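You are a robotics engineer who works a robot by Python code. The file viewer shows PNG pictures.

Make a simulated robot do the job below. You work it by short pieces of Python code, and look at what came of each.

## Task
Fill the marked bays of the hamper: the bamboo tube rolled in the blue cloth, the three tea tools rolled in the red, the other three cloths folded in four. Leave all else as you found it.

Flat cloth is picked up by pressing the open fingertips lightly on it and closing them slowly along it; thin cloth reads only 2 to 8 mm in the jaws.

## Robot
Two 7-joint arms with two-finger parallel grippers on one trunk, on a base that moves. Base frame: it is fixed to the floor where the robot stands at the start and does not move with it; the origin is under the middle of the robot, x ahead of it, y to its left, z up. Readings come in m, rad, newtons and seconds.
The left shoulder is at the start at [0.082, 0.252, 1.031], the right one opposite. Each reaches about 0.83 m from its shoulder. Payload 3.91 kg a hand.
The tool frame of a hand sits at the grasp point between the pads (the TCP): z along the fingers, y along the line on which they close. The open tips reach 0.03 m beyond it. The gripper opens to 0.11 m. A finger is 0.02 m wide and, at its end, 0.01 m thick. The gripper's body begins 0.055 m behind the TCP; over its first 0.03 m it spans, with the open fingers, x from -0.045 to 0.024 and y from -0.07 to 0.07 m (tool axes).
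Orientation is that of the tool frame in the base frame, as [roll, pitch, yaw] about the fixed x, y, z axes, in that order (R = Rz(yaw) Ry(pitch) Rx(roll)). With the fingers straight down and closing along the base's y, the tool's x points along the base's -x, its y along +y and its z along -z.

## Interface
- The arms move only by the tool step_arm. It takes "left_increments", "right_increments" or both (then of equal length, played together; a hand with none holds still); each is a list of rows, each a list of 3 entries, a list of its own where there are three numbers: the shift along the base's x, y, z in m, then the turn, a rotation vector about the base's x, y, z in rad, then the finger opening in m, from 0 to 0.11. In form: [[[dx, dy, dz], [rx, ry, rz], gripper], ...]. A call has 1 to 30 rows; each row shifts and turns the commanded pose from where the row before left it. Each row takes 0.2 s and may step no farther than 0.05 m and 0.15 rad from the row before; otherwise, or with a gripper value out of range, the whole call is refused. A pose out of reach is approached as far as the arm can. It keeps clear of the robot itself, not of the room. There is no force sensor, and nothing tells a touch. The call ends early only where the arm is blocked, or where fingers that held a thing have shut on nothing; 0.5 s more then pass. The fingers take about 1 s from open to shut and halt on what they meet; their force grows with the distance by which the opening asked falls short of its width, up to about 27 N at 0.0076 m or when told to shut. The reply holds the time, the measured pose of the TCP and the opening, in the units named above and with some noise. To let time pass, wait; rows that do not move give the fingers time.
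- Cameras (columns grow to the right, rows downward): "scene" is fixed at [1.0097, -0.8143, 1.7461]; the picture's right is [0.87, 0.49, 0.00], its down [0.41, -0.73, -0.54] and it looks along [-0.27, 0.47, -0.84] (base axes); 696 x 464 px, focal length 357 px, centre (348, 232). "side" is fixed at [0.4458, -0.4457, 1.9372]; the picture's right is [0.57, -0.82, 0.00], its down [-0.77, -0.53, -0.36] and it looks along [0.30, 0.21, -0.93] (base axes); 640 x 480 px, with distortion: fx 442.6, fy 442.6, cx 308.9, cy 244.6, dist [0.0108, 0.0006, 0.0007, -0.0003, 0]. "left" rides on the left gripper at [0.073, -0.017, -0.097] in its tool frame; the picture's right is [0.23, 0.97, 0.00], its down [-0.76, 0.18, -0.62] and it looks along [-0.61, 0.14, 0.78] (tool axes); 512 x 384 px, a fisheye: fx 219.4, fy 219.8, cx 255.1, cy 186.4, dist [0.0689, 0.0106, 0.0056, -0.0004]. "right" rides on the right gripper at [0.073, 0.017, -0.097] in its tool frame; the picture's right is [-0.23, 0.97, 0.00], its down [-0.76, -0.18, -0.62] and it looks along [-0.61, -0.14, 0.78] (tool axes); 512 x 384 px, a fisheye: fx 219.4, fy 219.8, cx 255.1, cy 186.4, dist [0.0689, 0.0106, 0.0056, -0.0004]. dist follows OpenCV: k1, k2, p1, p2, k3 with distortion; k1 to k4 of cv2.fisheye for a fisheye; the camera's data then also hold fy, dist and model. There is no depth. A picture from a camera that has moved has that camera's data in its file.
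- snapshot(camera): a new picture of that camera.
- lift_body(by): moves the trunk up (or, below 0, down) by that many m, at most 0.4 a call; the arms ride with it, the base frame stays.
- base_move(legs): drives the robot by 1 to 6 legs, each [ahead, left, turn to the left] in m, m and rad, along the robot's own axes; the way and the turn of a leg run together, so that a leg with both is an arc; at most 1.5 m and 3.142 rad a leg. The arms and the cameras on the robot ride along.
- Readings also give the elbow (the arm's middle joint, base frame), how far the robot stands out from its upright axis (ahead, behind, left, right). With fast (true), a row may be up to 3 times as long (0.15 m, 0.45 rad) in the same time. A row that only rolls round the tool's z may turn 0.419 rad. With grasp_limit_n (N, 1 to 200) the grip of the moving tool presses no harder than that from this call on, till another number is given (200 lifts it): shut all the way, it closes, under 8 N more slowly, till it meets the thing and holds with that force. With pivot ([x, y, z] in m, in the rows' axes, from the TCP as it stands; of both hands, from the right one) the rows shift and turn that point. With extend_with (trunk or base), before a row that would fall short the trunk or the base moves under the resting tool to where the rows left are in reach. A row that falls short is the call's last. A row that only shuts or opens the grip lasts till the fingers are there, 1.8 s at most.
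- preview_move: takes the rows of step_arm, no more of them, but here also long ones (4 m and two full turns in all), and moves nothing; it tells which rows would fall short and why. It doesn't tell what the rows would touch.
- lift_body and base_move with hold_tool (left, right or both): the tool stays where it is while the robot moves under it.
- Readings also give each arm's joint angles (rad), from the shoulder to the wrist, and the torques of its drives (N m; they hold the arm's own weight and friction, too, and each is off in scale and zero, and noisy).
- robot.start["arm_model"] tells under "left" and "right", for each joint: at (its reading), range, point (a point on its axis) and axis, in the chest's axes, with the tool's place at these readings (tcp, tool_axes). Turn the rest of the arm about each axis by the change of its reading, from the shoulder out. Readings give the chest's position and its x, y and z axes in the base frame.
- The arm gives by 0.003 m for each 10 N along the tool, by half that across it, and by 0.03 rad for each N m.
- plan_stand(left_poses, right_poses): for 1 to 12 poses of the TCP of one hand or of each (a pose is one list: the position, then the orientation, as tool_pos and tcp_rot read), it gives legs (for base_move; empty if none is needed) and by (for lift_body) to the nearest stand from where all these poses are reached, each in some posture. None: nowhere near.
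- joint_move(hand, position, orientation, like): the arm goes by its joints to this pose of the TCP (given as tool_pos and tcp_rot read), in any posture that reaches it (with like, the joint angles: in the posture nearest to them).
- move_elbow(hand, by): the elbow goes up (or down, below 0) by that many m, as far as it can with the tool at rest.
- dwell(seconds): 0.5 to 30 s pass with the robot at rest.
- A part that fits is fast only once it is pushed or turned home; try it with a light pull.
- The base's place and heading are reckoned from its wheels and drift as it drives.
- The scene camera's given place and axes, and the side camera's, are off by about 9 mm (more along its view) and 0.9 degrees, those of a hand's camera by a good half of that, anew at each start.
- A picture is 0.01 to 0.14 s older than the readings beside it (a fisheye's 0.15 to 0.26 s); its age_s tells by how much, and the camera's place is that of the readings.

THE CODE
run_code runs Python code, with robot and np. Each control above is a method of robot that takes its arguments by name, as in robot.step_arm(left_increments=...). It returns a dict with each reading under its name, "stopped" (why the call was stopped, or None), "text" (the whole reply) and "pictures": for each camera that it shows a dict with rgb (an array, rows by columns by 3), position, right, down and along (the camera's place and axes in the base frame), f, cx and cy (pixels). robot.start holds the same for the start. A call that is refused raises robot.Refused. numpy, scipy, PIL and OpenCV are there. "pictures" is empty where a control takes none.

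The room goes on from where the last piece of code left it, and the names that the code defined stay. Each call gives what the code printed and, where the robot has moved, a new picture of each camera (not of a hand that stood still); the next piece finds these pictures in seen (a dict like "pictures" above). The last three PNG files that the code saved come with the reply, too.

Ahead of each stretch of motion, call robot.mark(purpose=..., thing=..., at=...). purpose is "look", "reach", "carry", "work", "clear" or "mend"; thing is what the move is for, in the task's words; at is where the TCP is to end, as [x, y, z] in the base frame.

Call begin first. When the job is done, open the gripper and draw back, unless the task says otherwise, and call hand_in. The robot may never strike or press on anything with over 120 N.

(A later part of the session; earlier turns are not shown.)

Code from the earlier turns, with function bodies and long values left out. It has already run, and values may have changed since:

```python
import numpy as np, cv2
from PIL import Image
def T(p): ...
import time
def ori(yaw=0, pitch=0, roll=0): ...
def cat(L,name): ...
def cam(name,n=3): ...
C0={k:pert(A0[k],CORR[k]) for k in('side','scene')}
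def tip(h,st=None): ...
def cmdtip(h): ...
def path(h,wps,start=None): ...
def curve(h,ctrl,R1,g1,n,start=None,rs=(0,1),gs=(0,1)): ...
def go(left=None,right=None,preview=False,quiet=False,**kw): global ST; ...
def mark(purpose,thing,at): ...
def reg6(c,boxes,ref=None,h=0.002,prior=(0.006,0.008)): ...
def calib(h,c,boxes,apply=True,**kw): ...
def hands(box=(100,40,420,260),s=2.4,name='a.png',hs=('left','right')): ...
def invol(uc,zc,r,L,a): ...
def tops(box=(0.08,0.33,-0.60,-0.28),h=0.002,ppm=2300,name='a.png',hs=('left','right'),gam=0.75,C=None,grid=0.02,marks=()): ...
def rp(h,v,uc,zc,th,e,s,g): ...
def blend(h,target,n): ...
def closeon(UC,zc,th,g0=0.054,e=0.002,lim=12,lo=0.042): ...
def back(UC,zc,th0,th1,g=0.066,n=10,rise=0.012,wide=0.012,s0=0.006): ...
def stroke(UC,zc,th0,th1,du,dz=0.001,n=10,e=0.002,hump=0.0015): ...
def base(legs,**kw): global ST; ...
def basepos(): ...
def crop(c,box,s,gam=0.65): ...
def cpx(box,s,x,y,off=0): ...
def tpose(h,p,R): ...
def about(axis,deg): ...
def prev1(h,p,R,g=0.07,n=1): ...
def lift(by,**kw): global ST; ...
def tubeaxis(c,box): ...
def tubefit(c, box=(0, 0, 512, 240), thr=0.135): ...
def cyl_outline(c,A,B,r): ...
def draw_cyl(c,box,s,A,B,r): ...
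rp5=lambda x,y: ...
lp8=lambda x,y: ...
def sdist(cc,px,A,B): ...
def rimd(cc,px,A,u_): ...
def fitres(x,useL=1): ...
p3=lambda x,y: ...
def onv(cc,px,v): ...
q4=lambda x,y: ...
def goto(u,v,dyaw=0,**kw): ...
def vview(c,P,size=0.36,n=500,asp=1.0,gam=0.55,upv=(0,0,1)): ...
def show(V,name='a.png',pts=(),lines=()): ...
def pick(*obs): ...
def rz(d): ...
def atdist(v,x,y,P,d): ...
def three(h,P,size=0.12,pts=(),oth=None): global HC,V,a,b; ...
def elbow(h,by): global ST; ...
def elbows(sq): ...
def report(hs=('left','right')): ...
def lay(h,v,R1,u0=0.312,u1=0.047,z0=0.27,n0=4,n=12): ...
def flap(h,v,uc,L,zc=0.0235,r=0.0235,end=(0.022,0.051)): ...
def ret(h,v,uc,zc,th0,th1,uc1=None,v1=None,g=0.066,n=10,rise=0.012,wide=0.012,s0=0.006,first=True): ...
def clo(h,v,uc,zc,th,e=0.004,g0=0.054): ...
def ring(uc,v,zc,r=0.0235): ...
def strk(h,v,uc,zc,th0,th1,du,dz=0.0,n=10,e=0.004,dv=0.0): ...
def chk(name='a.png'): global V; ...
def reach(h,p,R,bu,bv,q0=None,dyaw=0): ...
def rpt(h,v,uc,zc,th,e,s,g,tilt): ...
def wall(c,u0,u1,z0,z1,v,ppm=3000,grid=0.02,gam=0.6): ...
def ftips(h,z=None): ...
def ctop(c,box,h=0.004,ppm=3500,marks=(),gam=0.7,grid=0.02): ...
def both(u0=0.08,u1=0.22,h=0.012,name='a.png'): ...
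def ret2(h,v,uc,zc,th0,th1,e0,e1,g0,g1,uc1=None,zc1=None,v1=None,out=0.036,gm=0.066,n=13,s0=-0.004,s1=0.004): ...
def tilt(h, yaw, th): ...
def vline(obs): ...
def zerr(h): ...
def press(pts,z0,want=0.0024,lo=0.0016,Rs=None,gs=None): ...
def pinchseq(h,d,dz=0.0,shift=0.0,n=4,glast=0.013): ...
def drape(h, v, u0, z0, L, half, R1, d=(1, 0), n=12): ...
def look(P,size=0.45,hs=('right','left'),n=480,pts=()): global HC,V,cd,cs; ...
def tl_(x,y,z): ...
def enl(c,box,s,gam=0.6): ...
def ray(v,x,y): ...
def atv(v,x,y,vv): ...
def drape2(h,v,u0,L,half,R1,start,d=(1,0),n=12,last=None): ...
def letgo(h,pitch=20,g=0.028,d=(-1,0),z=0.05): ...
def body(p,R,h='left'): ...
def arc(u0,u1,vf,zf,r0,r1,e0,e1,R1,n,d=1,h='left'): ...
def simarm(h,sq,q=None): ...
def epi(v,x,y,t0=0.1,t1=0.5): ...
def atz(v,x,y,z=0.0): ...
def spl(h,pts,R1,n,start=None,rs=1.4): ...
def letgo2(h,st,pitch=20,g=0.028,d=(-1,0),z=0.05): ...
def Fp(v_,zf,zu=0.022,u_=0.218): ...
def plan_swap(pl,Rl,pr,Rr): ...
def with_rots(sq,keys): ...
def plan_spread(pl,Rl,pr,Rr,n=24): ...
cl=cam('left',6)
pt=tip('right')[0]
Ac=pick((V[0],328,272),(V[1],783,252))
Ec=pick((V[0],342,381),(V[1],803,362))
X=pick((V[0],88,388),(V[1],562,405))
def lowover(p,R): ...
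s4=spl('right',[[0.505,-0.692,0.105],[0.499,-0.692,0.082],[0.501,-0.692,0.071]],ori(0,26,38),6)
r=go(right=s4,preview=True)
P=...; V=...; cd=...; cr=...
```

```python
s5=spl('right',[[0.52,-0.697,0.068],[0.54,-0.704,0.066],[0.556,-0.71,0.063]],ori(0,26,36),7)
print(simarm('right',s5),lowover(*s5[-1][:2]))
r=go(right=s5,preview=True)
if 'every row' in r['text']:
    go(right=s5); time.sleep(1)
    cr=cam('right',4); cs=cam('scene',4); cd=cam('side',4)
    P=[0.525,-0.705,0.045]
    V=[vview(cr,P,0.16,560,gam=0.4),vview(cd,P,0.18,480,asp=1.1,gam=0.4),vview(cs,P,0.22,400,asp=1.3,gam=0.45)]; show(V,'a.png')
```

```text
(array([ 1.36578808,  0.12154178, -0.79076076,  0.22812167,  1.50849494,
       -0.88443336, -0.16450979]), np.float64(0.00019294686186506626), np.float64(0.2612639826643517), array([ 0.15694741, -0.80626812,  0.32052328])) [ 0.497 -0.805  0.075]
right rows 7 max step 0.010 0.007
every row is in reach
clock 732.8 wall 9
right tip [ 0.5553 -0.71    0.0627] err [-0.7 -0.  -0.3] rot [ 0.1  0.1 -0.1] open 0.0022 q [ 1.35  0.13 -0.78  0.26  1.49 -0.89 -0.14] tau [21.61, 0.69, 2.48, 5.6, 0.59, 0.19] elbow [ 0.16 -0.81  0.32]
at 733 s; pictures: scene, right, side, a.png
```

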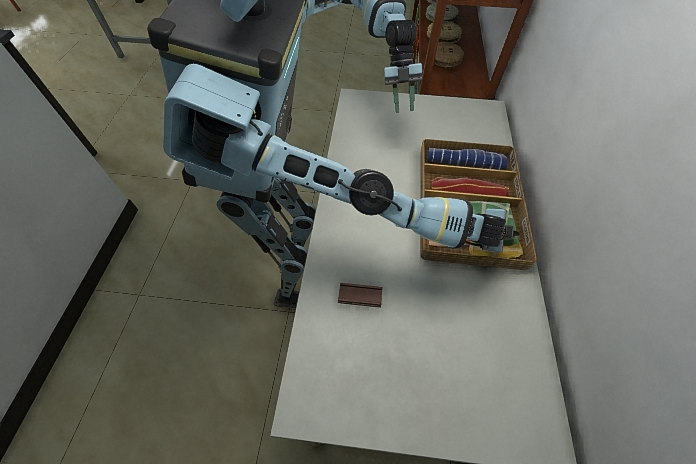

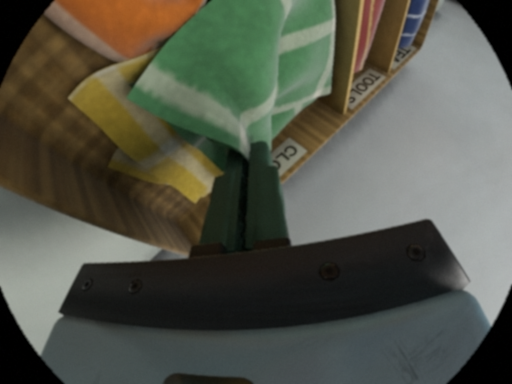

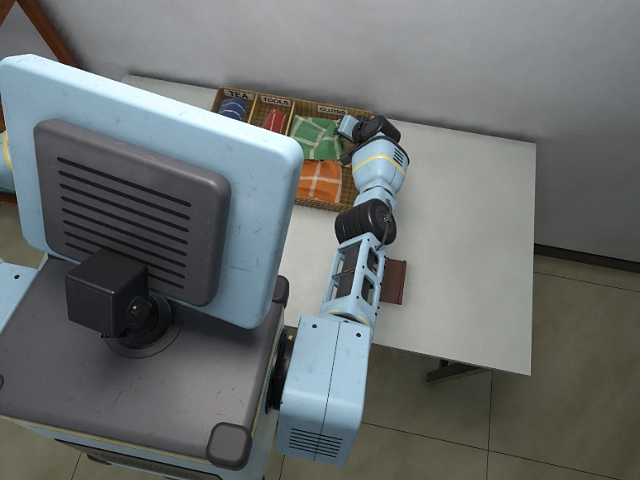

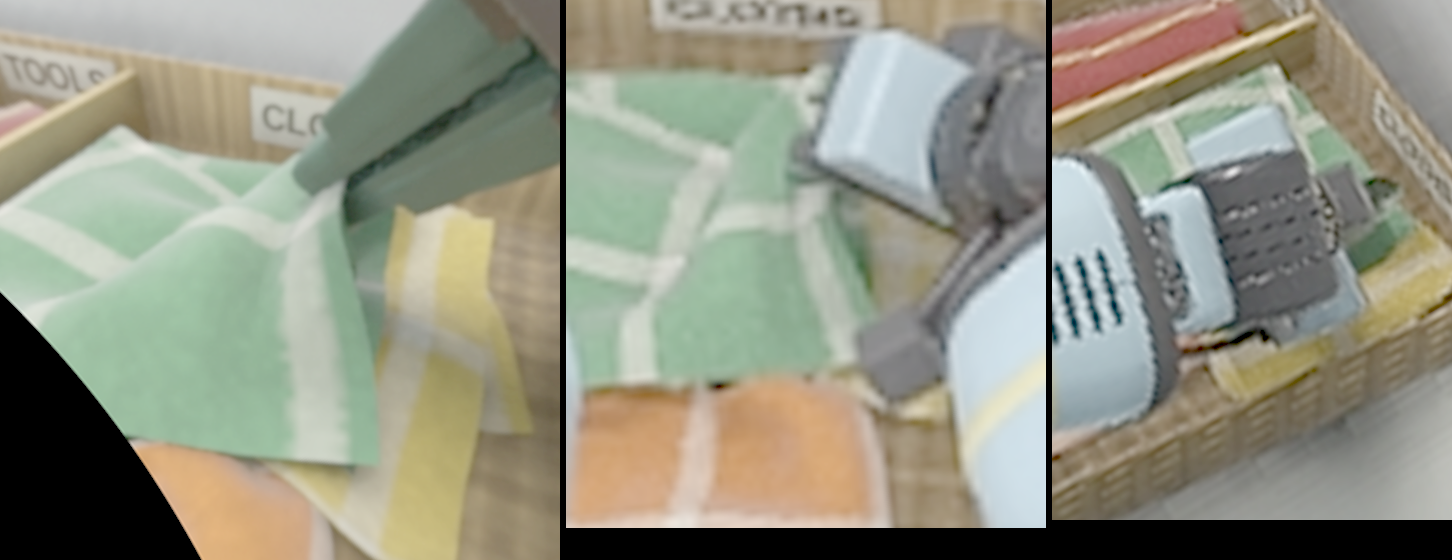

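```python
s6=path('right',[([0.556,-0.724,0.045],ori(0,29,29),0.0,4)])
print(simarm('right',s6),lowover(*s6[-1][:2]))
r=go(right=s6,preview=True)
if 'every row' in r['text']:
    mark('carry','green cloth',s6[-1][0]); go(right=s6); time.sleep(1)
    cr=cam('right',4); cs=cam('scene',4); cd=cam('side',4); cl=cam('left',4)
    P=[0.535,-0.70,0.04]
    V=[vview(cr,P,0.18,560,gam=0.4),vview(cd,[0.55,-0.67,0.04],0.24,480,asp=1.1,gam=0.4),vview(cl,[0.55,-0.66,0.05],0.22,400,asp=1.0,gam=0.45)]; show(V,'a.png')
```

```text
(array([ 1.28082894,  0.20661571, -0.88556124,  0.47048785,  1.35356758,
       -0.80039437,  0.04435292]), np.float64(0.00011799935082778819), np.float64(0.29385223703291685), array([ 0.14254082, -0.83241359,  0.29385224])) [ 0.494 -0.816  0.066]
right rows 4 max step 0.005 0.033
every row is in reach
clock 734.0 wall 5
right tip [ 0.5559 -0.7243  0.0451] err [-0.1 -0.3  0.1] rot [ 0.2  0.1 -0.1] open 0.0022 q [ 1.28  0.21 -0.91  0.47  1.38 -0.8   0.05] tau [21.04, 0.61, 3.56, 4.63, 0.4, 0.35] elbow [ 0.14 -0.83  0.29]
at 734 s; pictures: scene, right, side, a.png
```

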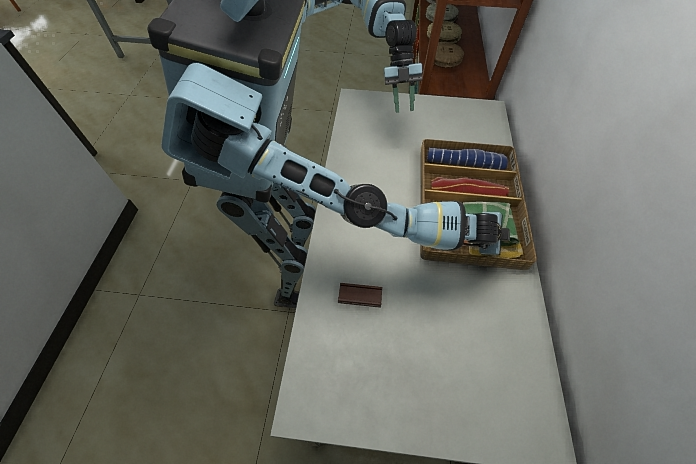

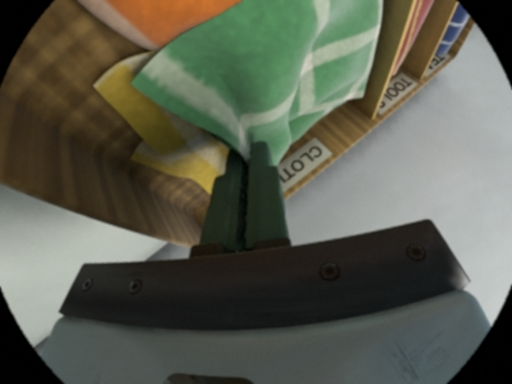

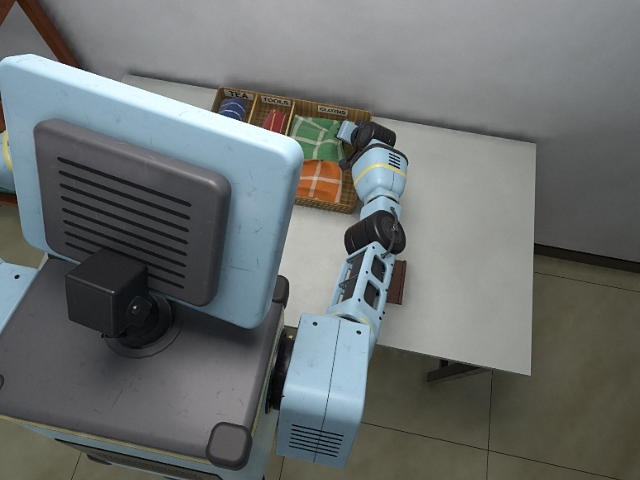

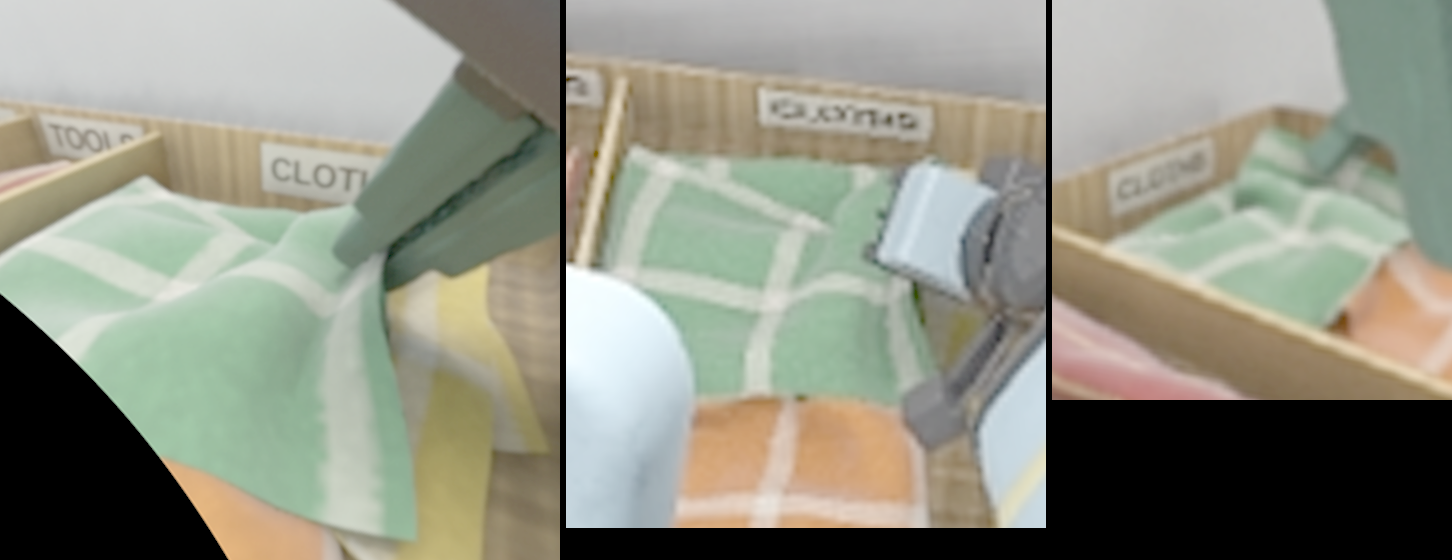

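```python
cat([ctop(cs,(0.42,0.68,-0.82,-0.54),0.045,1700,gam=0.6),ctop(cd,(0.42,0.68,-0.82,-0.54),0.045,1700,gam=0.6),ctop(cr,(0.42,0.68,-0.82,-0.54),0.045,1700,gam=0.6)],'b.png')
for nm,a,b in [('fold far',(147,178),(637,148)),('cross',(168,292),(772,304)),('far edge T1',(250,238),(803,225)),('bulge',(262,268),(840,282)),('T0S3',(340,305),(897,290))]:
    print(nm,end=' '); pick((V[0],*a),(V[1],*b))
```

```text
fold far [ 0.6256 -0.571   0.0199] [0.0011 0.0011]
cross [ 0.5342 -0.6548  0.0226] [0.0008 0.0008]
far edge T1 [ 0.5867 -0.6631  0.02  ] [0.0007 0.0007]
bulge [ 0.5451 -0.6884  0.0348] [0.0004 0.0004]
T0S3 [ 0.5531 -0.7163  0.0211] [0.0001 0.0001]
at 734 s; pictures: b.png
```

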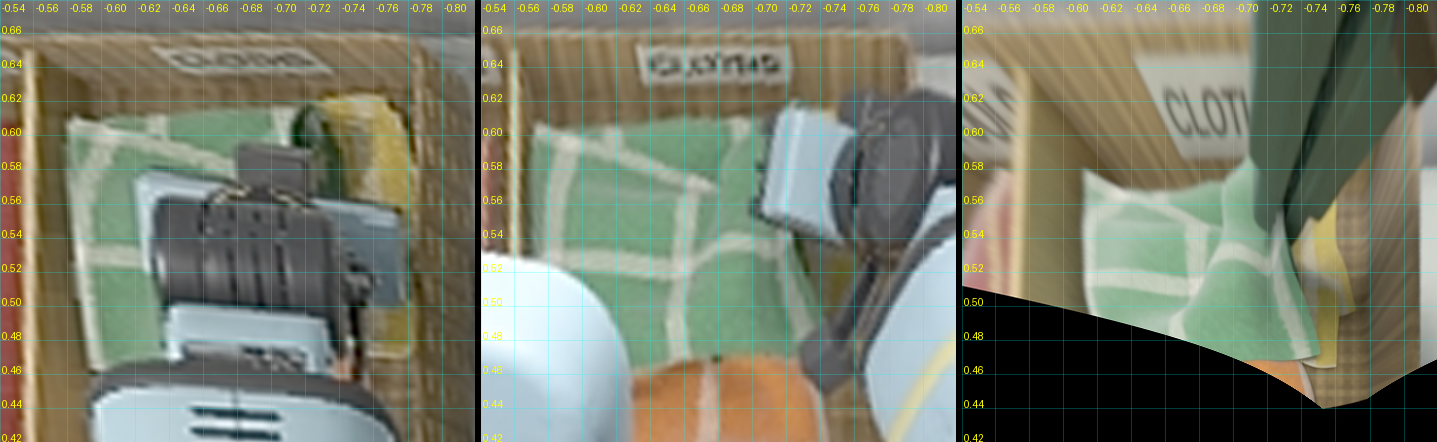

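```python
s7=spl('right',[[0.558,-0.733,0.066],[0.562,-0.747,0.068],[0.563,-0.746,0.054],[0.562,-0.738,0.043]],ori(0,30,28),8)
print(simarm('right',s7),lowover(*s7[-1][:2]))
r=go(right=s7,preview=True)
if 'every row' in r['text']:
    mark('work','green cloth',s7[-1][0]); go(right=s7); time.sleep(1)
    cr=cam('right',4); cs=cam('scene',4); cd=cam('side',4); cl=cam('left',4)
    P=[0.535,-0.71,0.04]
    V=[vview(cr,P,0.18,560,gam=0.4),vview(cd,[0.55,-0.67,0.04],0.24,480,asp=1.1,gam=0.4),vview(cl,[0.55,-0.66,0.05],0.22,400,asp=1.0,gam=0.45)]; show(V,'a.png')
```

```text
(array([ 1.3064156 ,  0.19015029, -0.8910368 ,  0.38515371,  1.39240584,
       -0.77933633, -0.02962851]), np.float64(0.00019831271875816835), np.float64(0.2932303933322753), array([ 0.1467547 , -0.8271913 ,  0.30063578])) [ 0.499 -0.829  0.065]
right rows 8 max step 0.011 0.004
every row is in reach
clock 736.0 wall 11
right tip [ 0.5617 -0.7382  0.0429] err [-0.3 -0.2 -0.1] rot [-0.1  0.1 -0. ] open 0.0022 q [ 1.31  0.18 -0.87  0.38  1.38 -0.78 -0.03] tau [21.71, 0.27, 3.19, 4.66, 0.42, 0.47] elbow [ 0.15 -0.83  0.3 ]
at 737 s; pictures: scene, right, side, a.png
```

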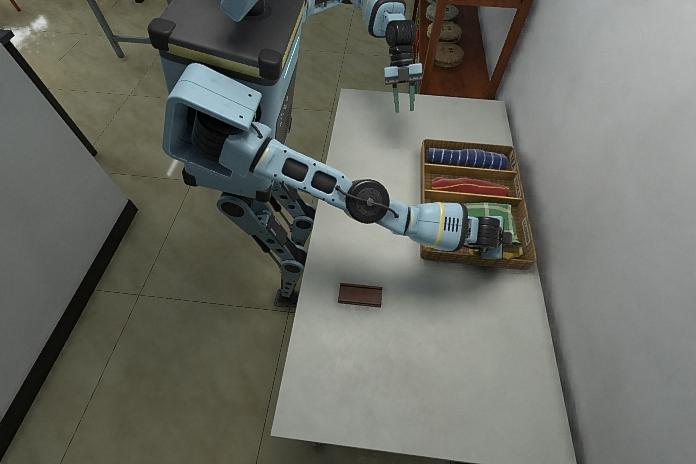

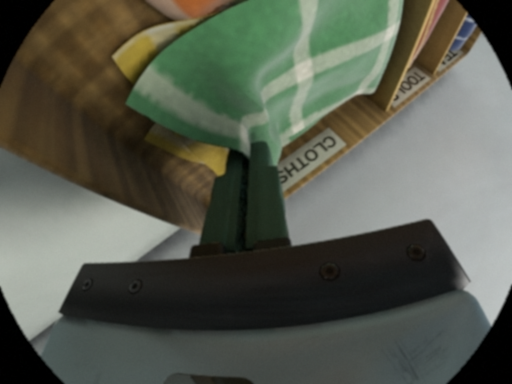

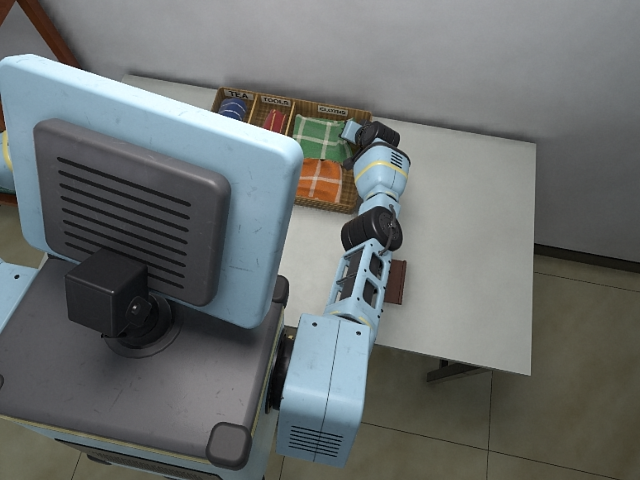

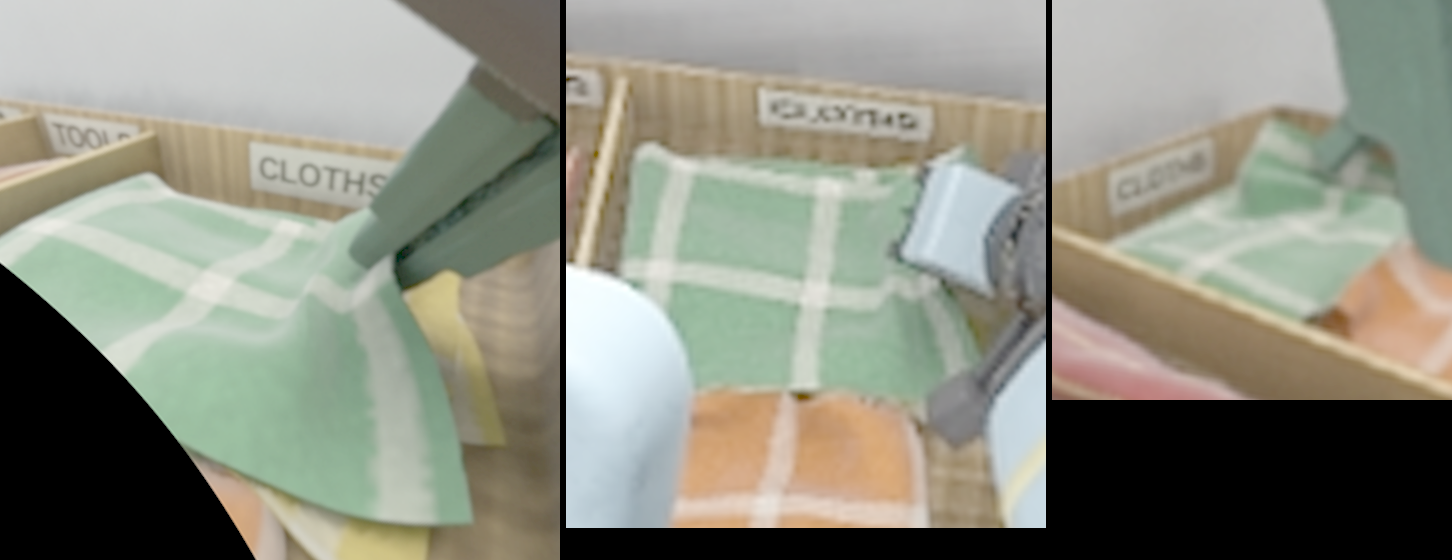

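```python
p,R=cmdtip('right'); z=R[:,2]
sq=path('right',[(p+[0,-0.002,0.002],None,0.018,3),(p-z*0.02+[0,-0.002,0.002],None,0.018,1),(p-z*0.055,None,0.018,1)])
sq+=curve('right',[p-z*0.09,[0.48,-0.83,0.125]],ori(0,28,30),0.04,4,start=sq[-1])
r=go(right=sq,preview=True); print(simarm('right',sq),min(body(a,b,'right')[:,2].min() for a,b,_ in sq))
if 'every row' in r['text']:
    mark('clear','green cloth',sq[-1][0]); go(right=sq); time.sleep(1)
    cr=cam('right',5); cs=cam('scene',5); cd=cam('side',5); cl=cam('left',5)
    P=[0.51,-0.70,0.03]
    V=[vview(cr,P,0.30,900,asp=0.6,gam=0.45),vview(cd,[0.50,-0.68,0.03],0.34,540,gam=0.5)]; show(V,'a.png')
```

```text
right rows 9 max step 0.033 0.012
every row is in reach
(array([ 1.13603738,  0.72339066, -0.86982244,  1.23171934,  1.3803955 ,
       -0.98167476,  0.3570605 ]), np.float64(3.8821307992108976e-05), np.float64(0.28484455983239965), array([ 0.06652922, -0.99023314,  0.29263908])) 0.0652039650355699
clock 739.4 wall 8
right tip [ 0.4797 -0.8308  0.1253] err [-0.3 -0.8  0.3] rot [ 0.1  0.1 -0.2] open 0.0403 q [ 1.14  0.73 -0.88  1.23  1.39 -0.97  0.36] tau [17.71, 4.33, 7.39, 3.87, 0.3, 0.42] elbow [ 0.07 -0.99  0.29]
at 739 s; pictures: scene, right, side, a.png
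```

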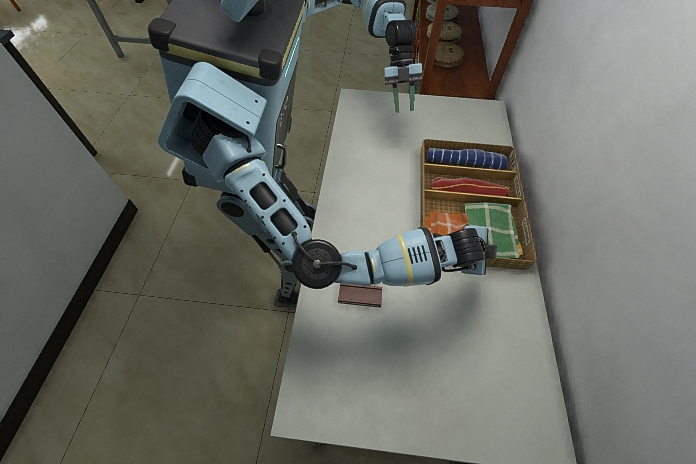

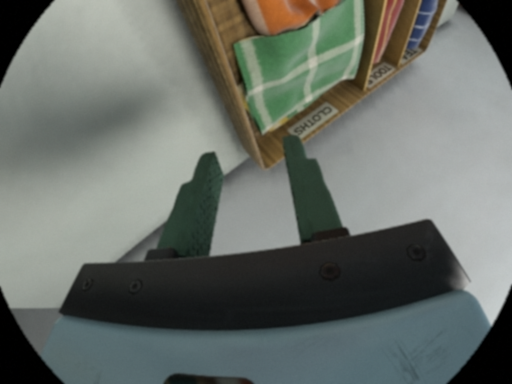

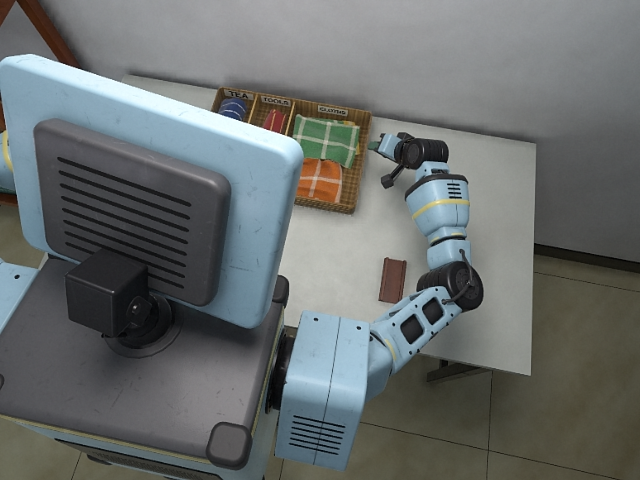

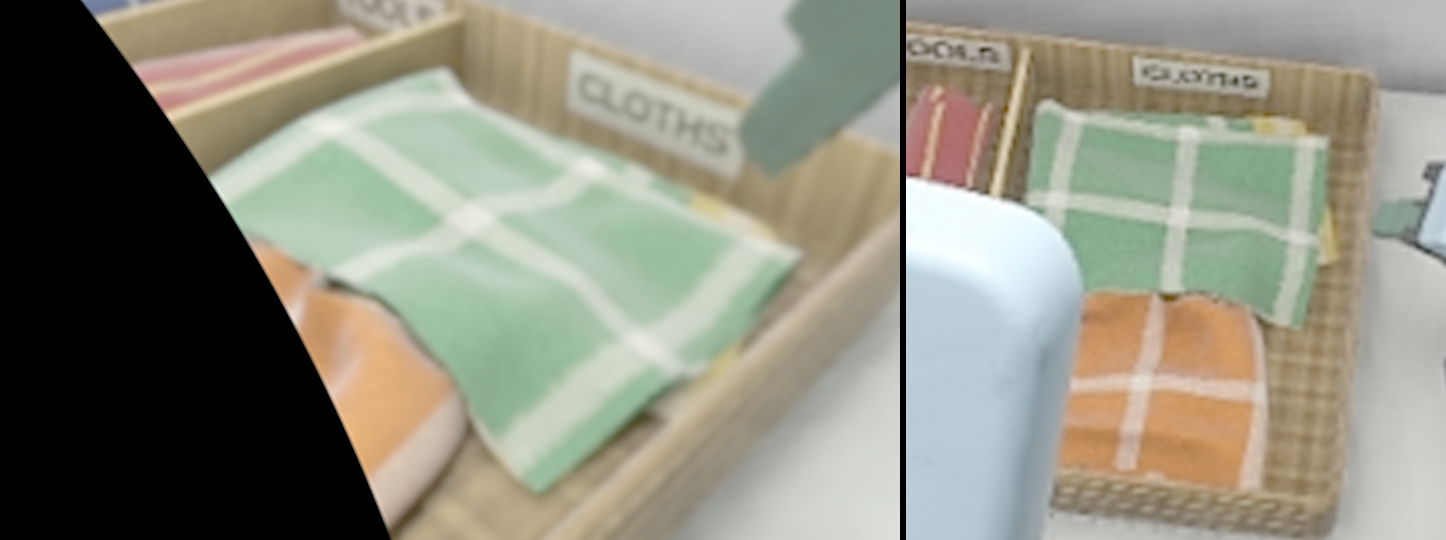

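```python
cs=cam('scene',8); cd=cam('side',8)
P=[0.50,-0.67,0.03]
V=[vview(cs,P,0.32,700,gam=0.6),vview(cd,P,0.32,700,gam=0.6)]; show(V,'a.png')
VL=[vview(cl,[0.50,-0.67,0.03],0.34,1000,asp=0.5,gam=0.6)]; show(VL,'b.png')
show([vview(cr,[0.50,-0.72,0.03],0.16,1000,asp=0.7,gam=0.6)],'c.png')
```

```text
at 739 s; pictures: a.png, b.png, c.png
```

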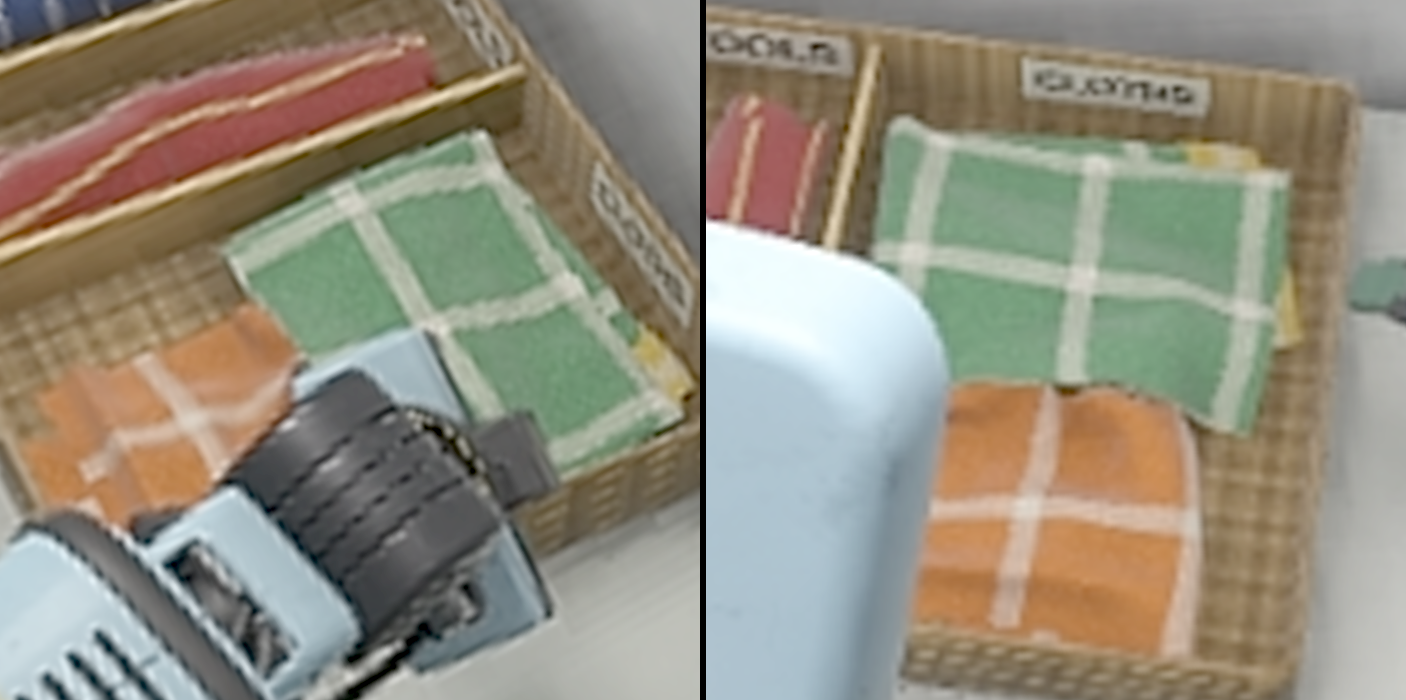

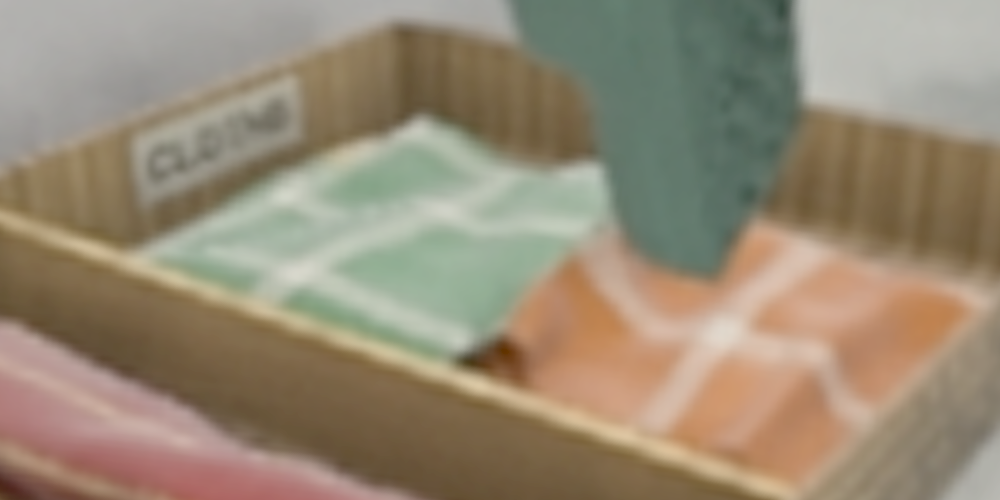

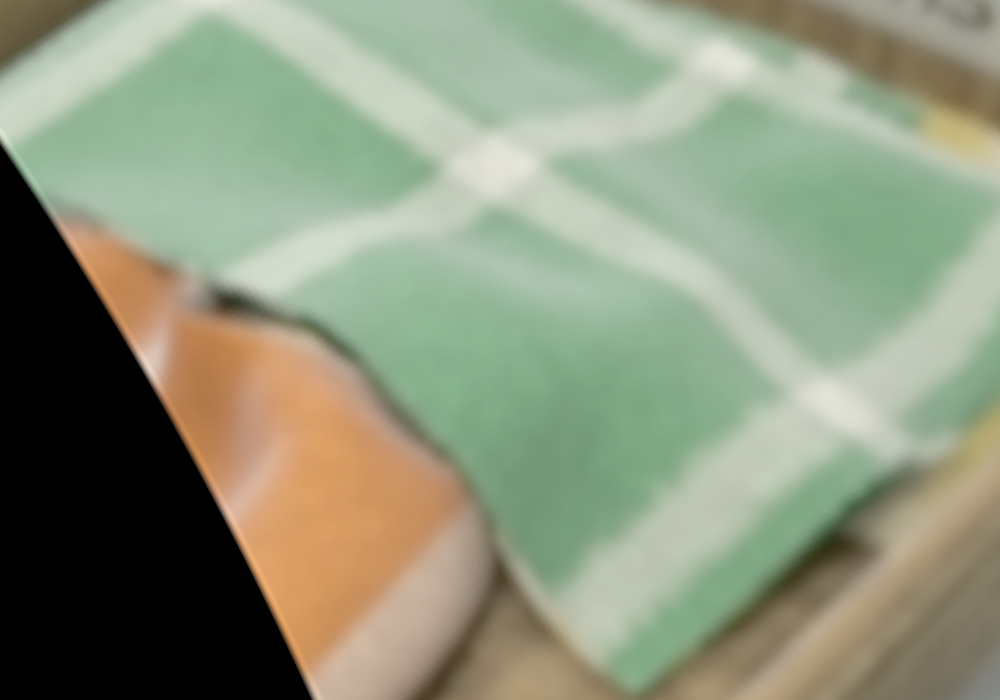

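```python
for nm,a,b in [('g cross T1',(432,322),(1080,282)),('g cross T2',(350,198),(920,258)),('g fold far',(478,130),(905,118)),('g far T1',(577,287),(1095,160)),('g far corner',(684,413),(1287,175)),
               ('o cross',(190,420),(1027,508)),('o stripe far',(297,365),(1050,392))]:
    print(nm,end=' '); pick((V[0],*a),(V[1],*b))
VR=[vview(cr,[0.50,-0.72,0.03],0.16,1000,asp=0.7,gam=0.6)]; VR[0]['x0']=0; VL[0]['x0']=0
print('green cross, right+left cams',end=' '); pick((VR[0],492,167),(VL[0],440,210))
print('green T0 cross',end=' '); pick((VR[0],835,405),(VL[0],510,172))
print('hump2, right+side',end=' '); pick((VR[0],310,330),(V[1],1125,392))
print('E corner, right+side',end=' '); pick((VR[0],632,692),(V[1],1248,436))
```

```text
g cross T1 [ 0.5384 -0.6754  0.033 ] [0.0018 0.0018]
g cross T2 [ 0.5321 -0.6018  0.0471] [0.0023 0.0023]
g fold far [ 0.6133 -0.5806  0.0393] [0.0001 0.0001]
g far T1 [ 0.6194 -0.6718  0.0148] [0.0004 0.0004]
g far corner [ 0.6215 -0.7641  0.0211] [0.0014 0.0014]
o cross [ 0.4205 -0.669   0.0216] [0.0002 0.0002]
o stripe far [ 0.4731 -0.6716  0.0358] [0.0004 0.0004]
green cross, right+left cams [ 0.5359 -0.6843  0.0303] [0.0003 0.0003]
green T0 cross [ 0.5505 -0.7552  0.0133] [0.0058 0.0058]
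hump2, right+side [ 0.4744 -0.7052  0.0418] [0.0004 0.0004]
E corner, right+side [ 0.4875 -0.7618 -0.007 ] [0.0015 0.0015]
at 739 s; pictures: none, as the robot has not moved
```

```python
pl_=np.array([0.445,-0.775,0.088]); Rk=rz(8)@ori(0,54,0)
sq=curve('right',[[0.455,-0.80,0.115],pl_],Rk,0.06,7)
print(simarm('right',sq),[lowover(a,b) for a,b,_ in sq[-3:]])
r=go(right=sq,preview=True)
if 'every row' in r['text']:
    mark('look','green cloth',pl_); go(right=sq)
    cr=cam('right',10); print(T(cr['position']))
    show([vview(cr,[0.485,-0.70,0.025],0.20,1400,asp=0.45,gam=0.5)],'a.png')
```

```text
(array([ 0.89997185,  0.72788354, -1.00993908,  1.69128175,  0.22900683,
       -0.83779   ,  0.9341447 ]), np.float64(2.545753831667625e-05), np.float64(0.2418840034107812), array([ 0.02392589, -0.98946743,  0.241884  ])) [array([ 0.3  , -0.81 ,  0.104]), array([ 0.297, -0.803,  0.089]), array([ 0.29 , -0.759,  0.075])]
right rows 7 max step 0.017 0.097
every row is in reach
clock 741.3 wall 1
right tip [ 0.4453 -0.7752  0.0886] err [ 0.3 -0.2  0.6] rot [0.2 0.1 0.1] open 0.0603 q [ 0.89  0.72 -0.99  1.69  0.24 -0.84  0.91] tau [13.87, 3.93, 7.29, 4.82, -0.49, 0.44] elbow [ 0.02 -0.99  0.24]
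[ 0.30595701 -0.77583834  0.10363101]
at 741 s; pictures: scene, right, side, a.png
```

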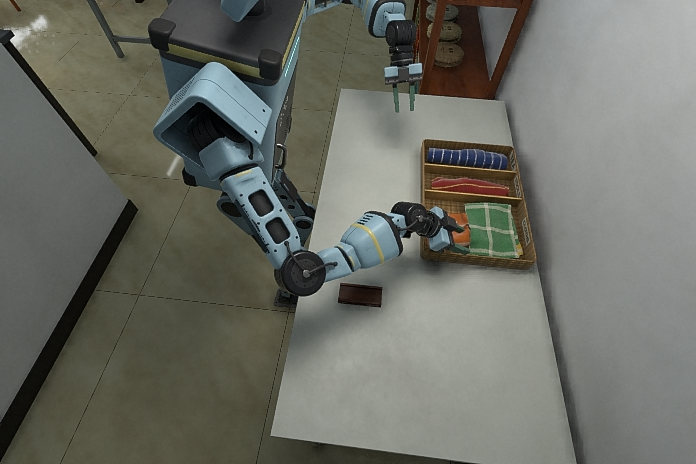

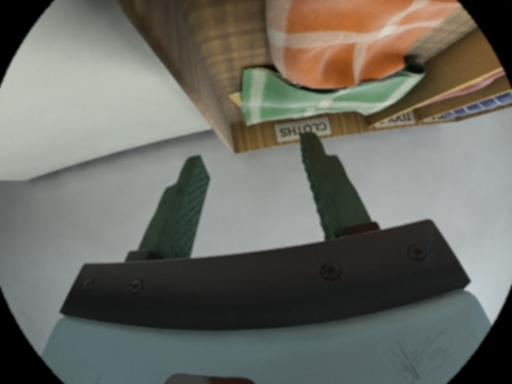

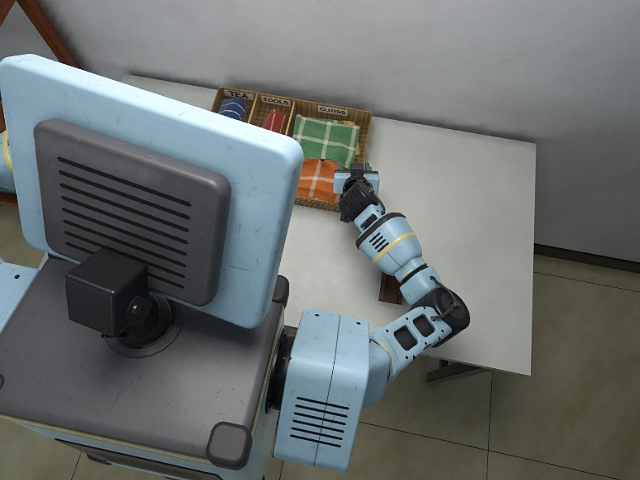

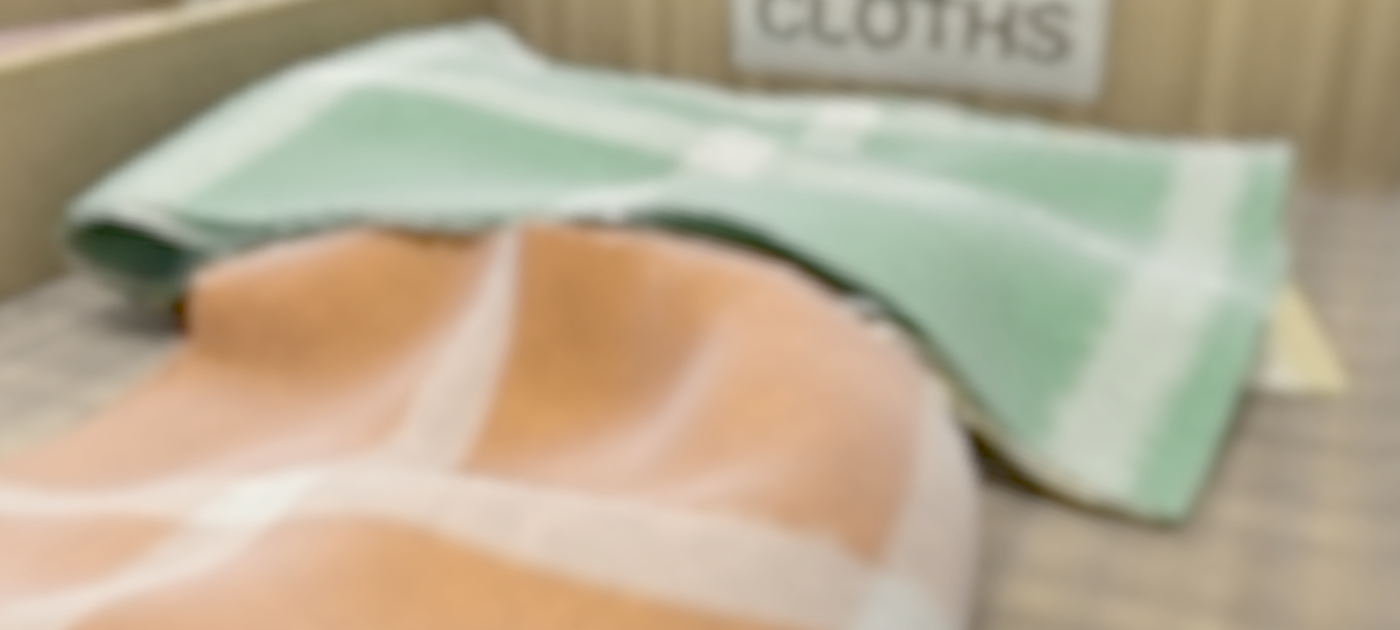

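```python
pe=[0.26,-0.90,0.24]
sq=curve('right',[[0.41,-0.79,0.17],pe],ori(0,35,10),0.06,9)
print(simarm('right',sq))
r=go(right=sq,preview=True)
if 'every row' in r['text']:
    mark('clear','hamper',pe); go(right=sq); time.sleep(1)
    cs=cam('scene',6); cd=cam('side',6); cr=cam('right',4); cl=cam('left',4)
    box=(0.30,0.70,-0.83,-0.29)
    cat([ctop(cs,box,0.03,1350,gam=0.7,grid=0.05),ctop(cd,box,0.03,1350,gam=0.7,grid=0.05)],'a.png')
    cat([Image.fromarray(C0['scene']['rgb']),Image.fromarray(cs['rgb'])],'b.png')
    show([vview(cl,[0.49,-0.52,0.03],0.46,900,asp=0.7,gam=0.6)],'c.png')
```

```text
(array([ 0.89678516,  1.52122919, -0.74670268,  2.32573015,  1.12686383,
       -1.01390928,  0.94725138]), np.float64(3.399244869209792e-05), np.float64(0.24919222238414318), array([-0.11439224, -1.11861441,  0.42384743]))
right rows 9 max step 0.041 0.043
every row is in reach
clock 743.6 wall 1
right tip [ 0.2601 -0.8994  0.24  ] err [ 0.1  0.6 -0. ] rot [ 0.2 -0.2 -0.1] open 0.0603 q [ 0.89  1.52 -0.74  2.33  1.12 -1.01  0.95] tau [8.03, 9.52, 8.0, 0.98, -0.17, 0.35] elbow [-0.11 -1.12  0.42]
at 744 s; pictures: scene, right, side, a.png, b.png, c.png
```

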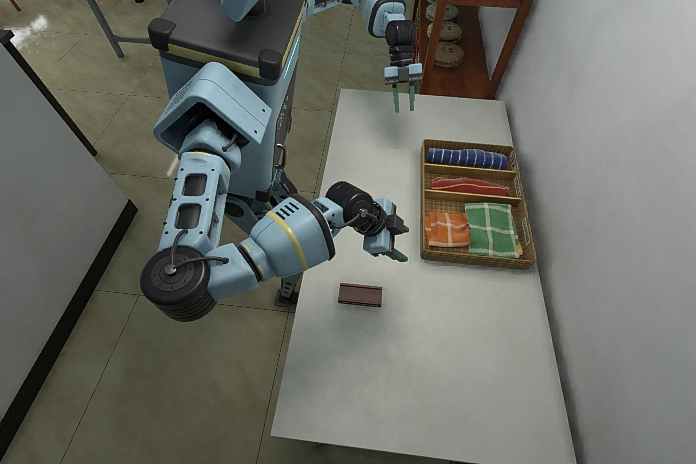

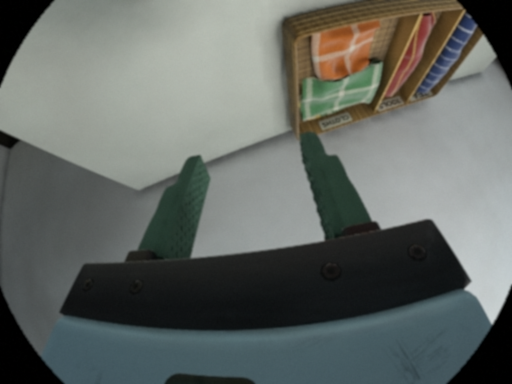

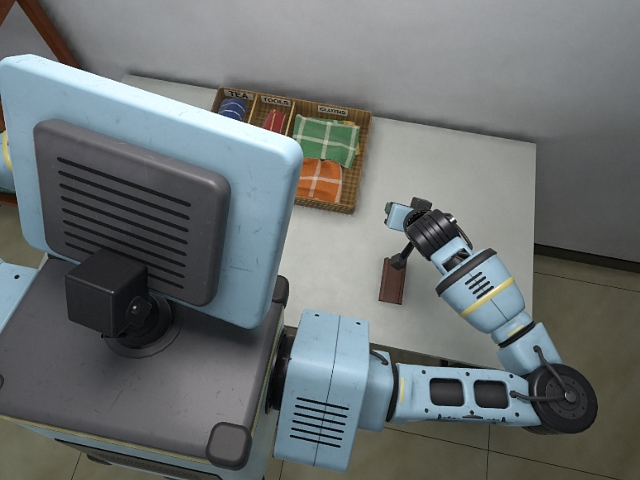

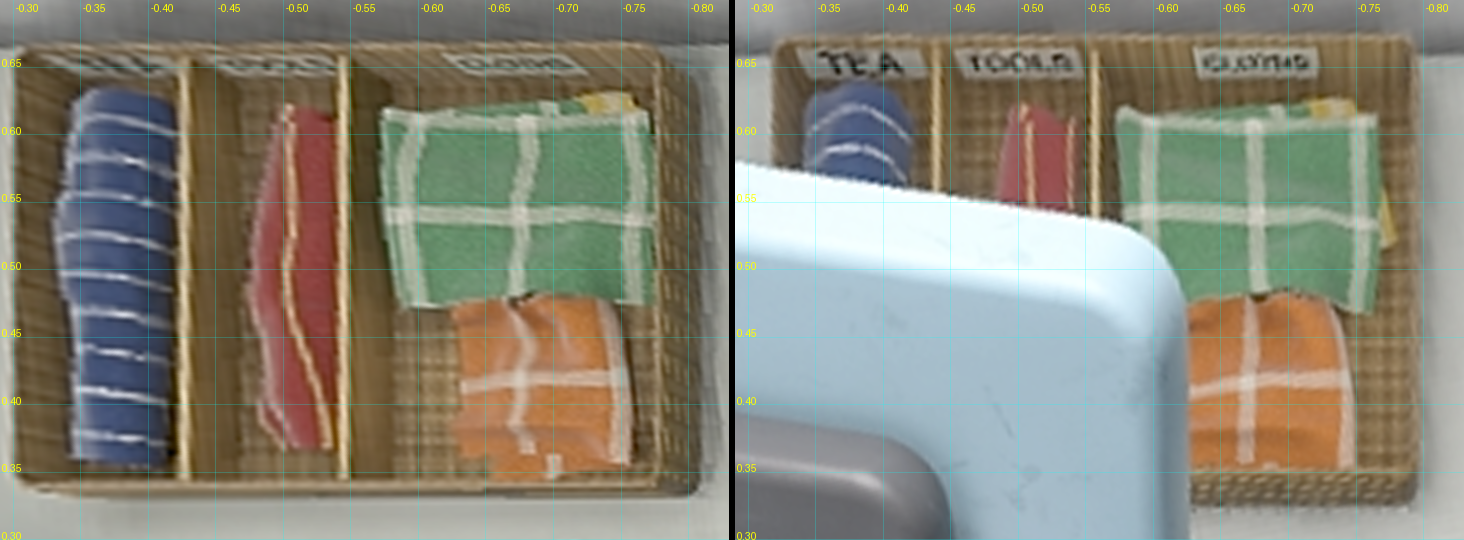

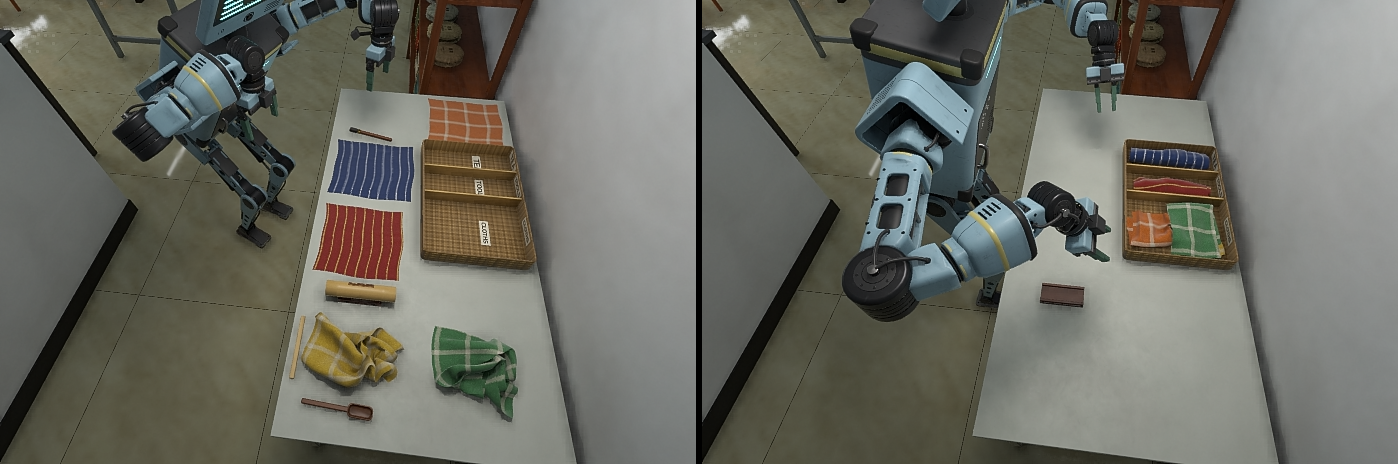

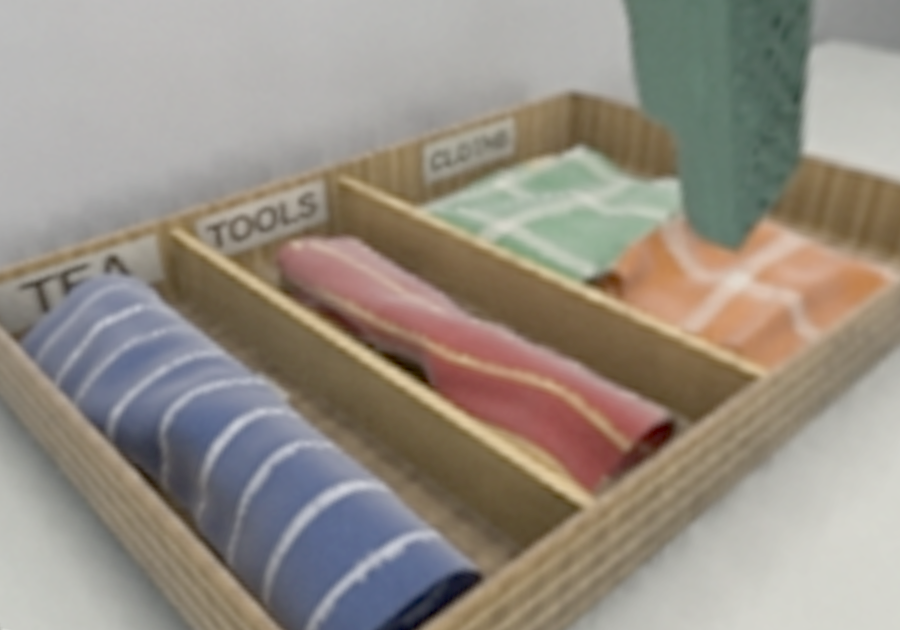

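Request:
hand_in()

```text
Handed in.
```

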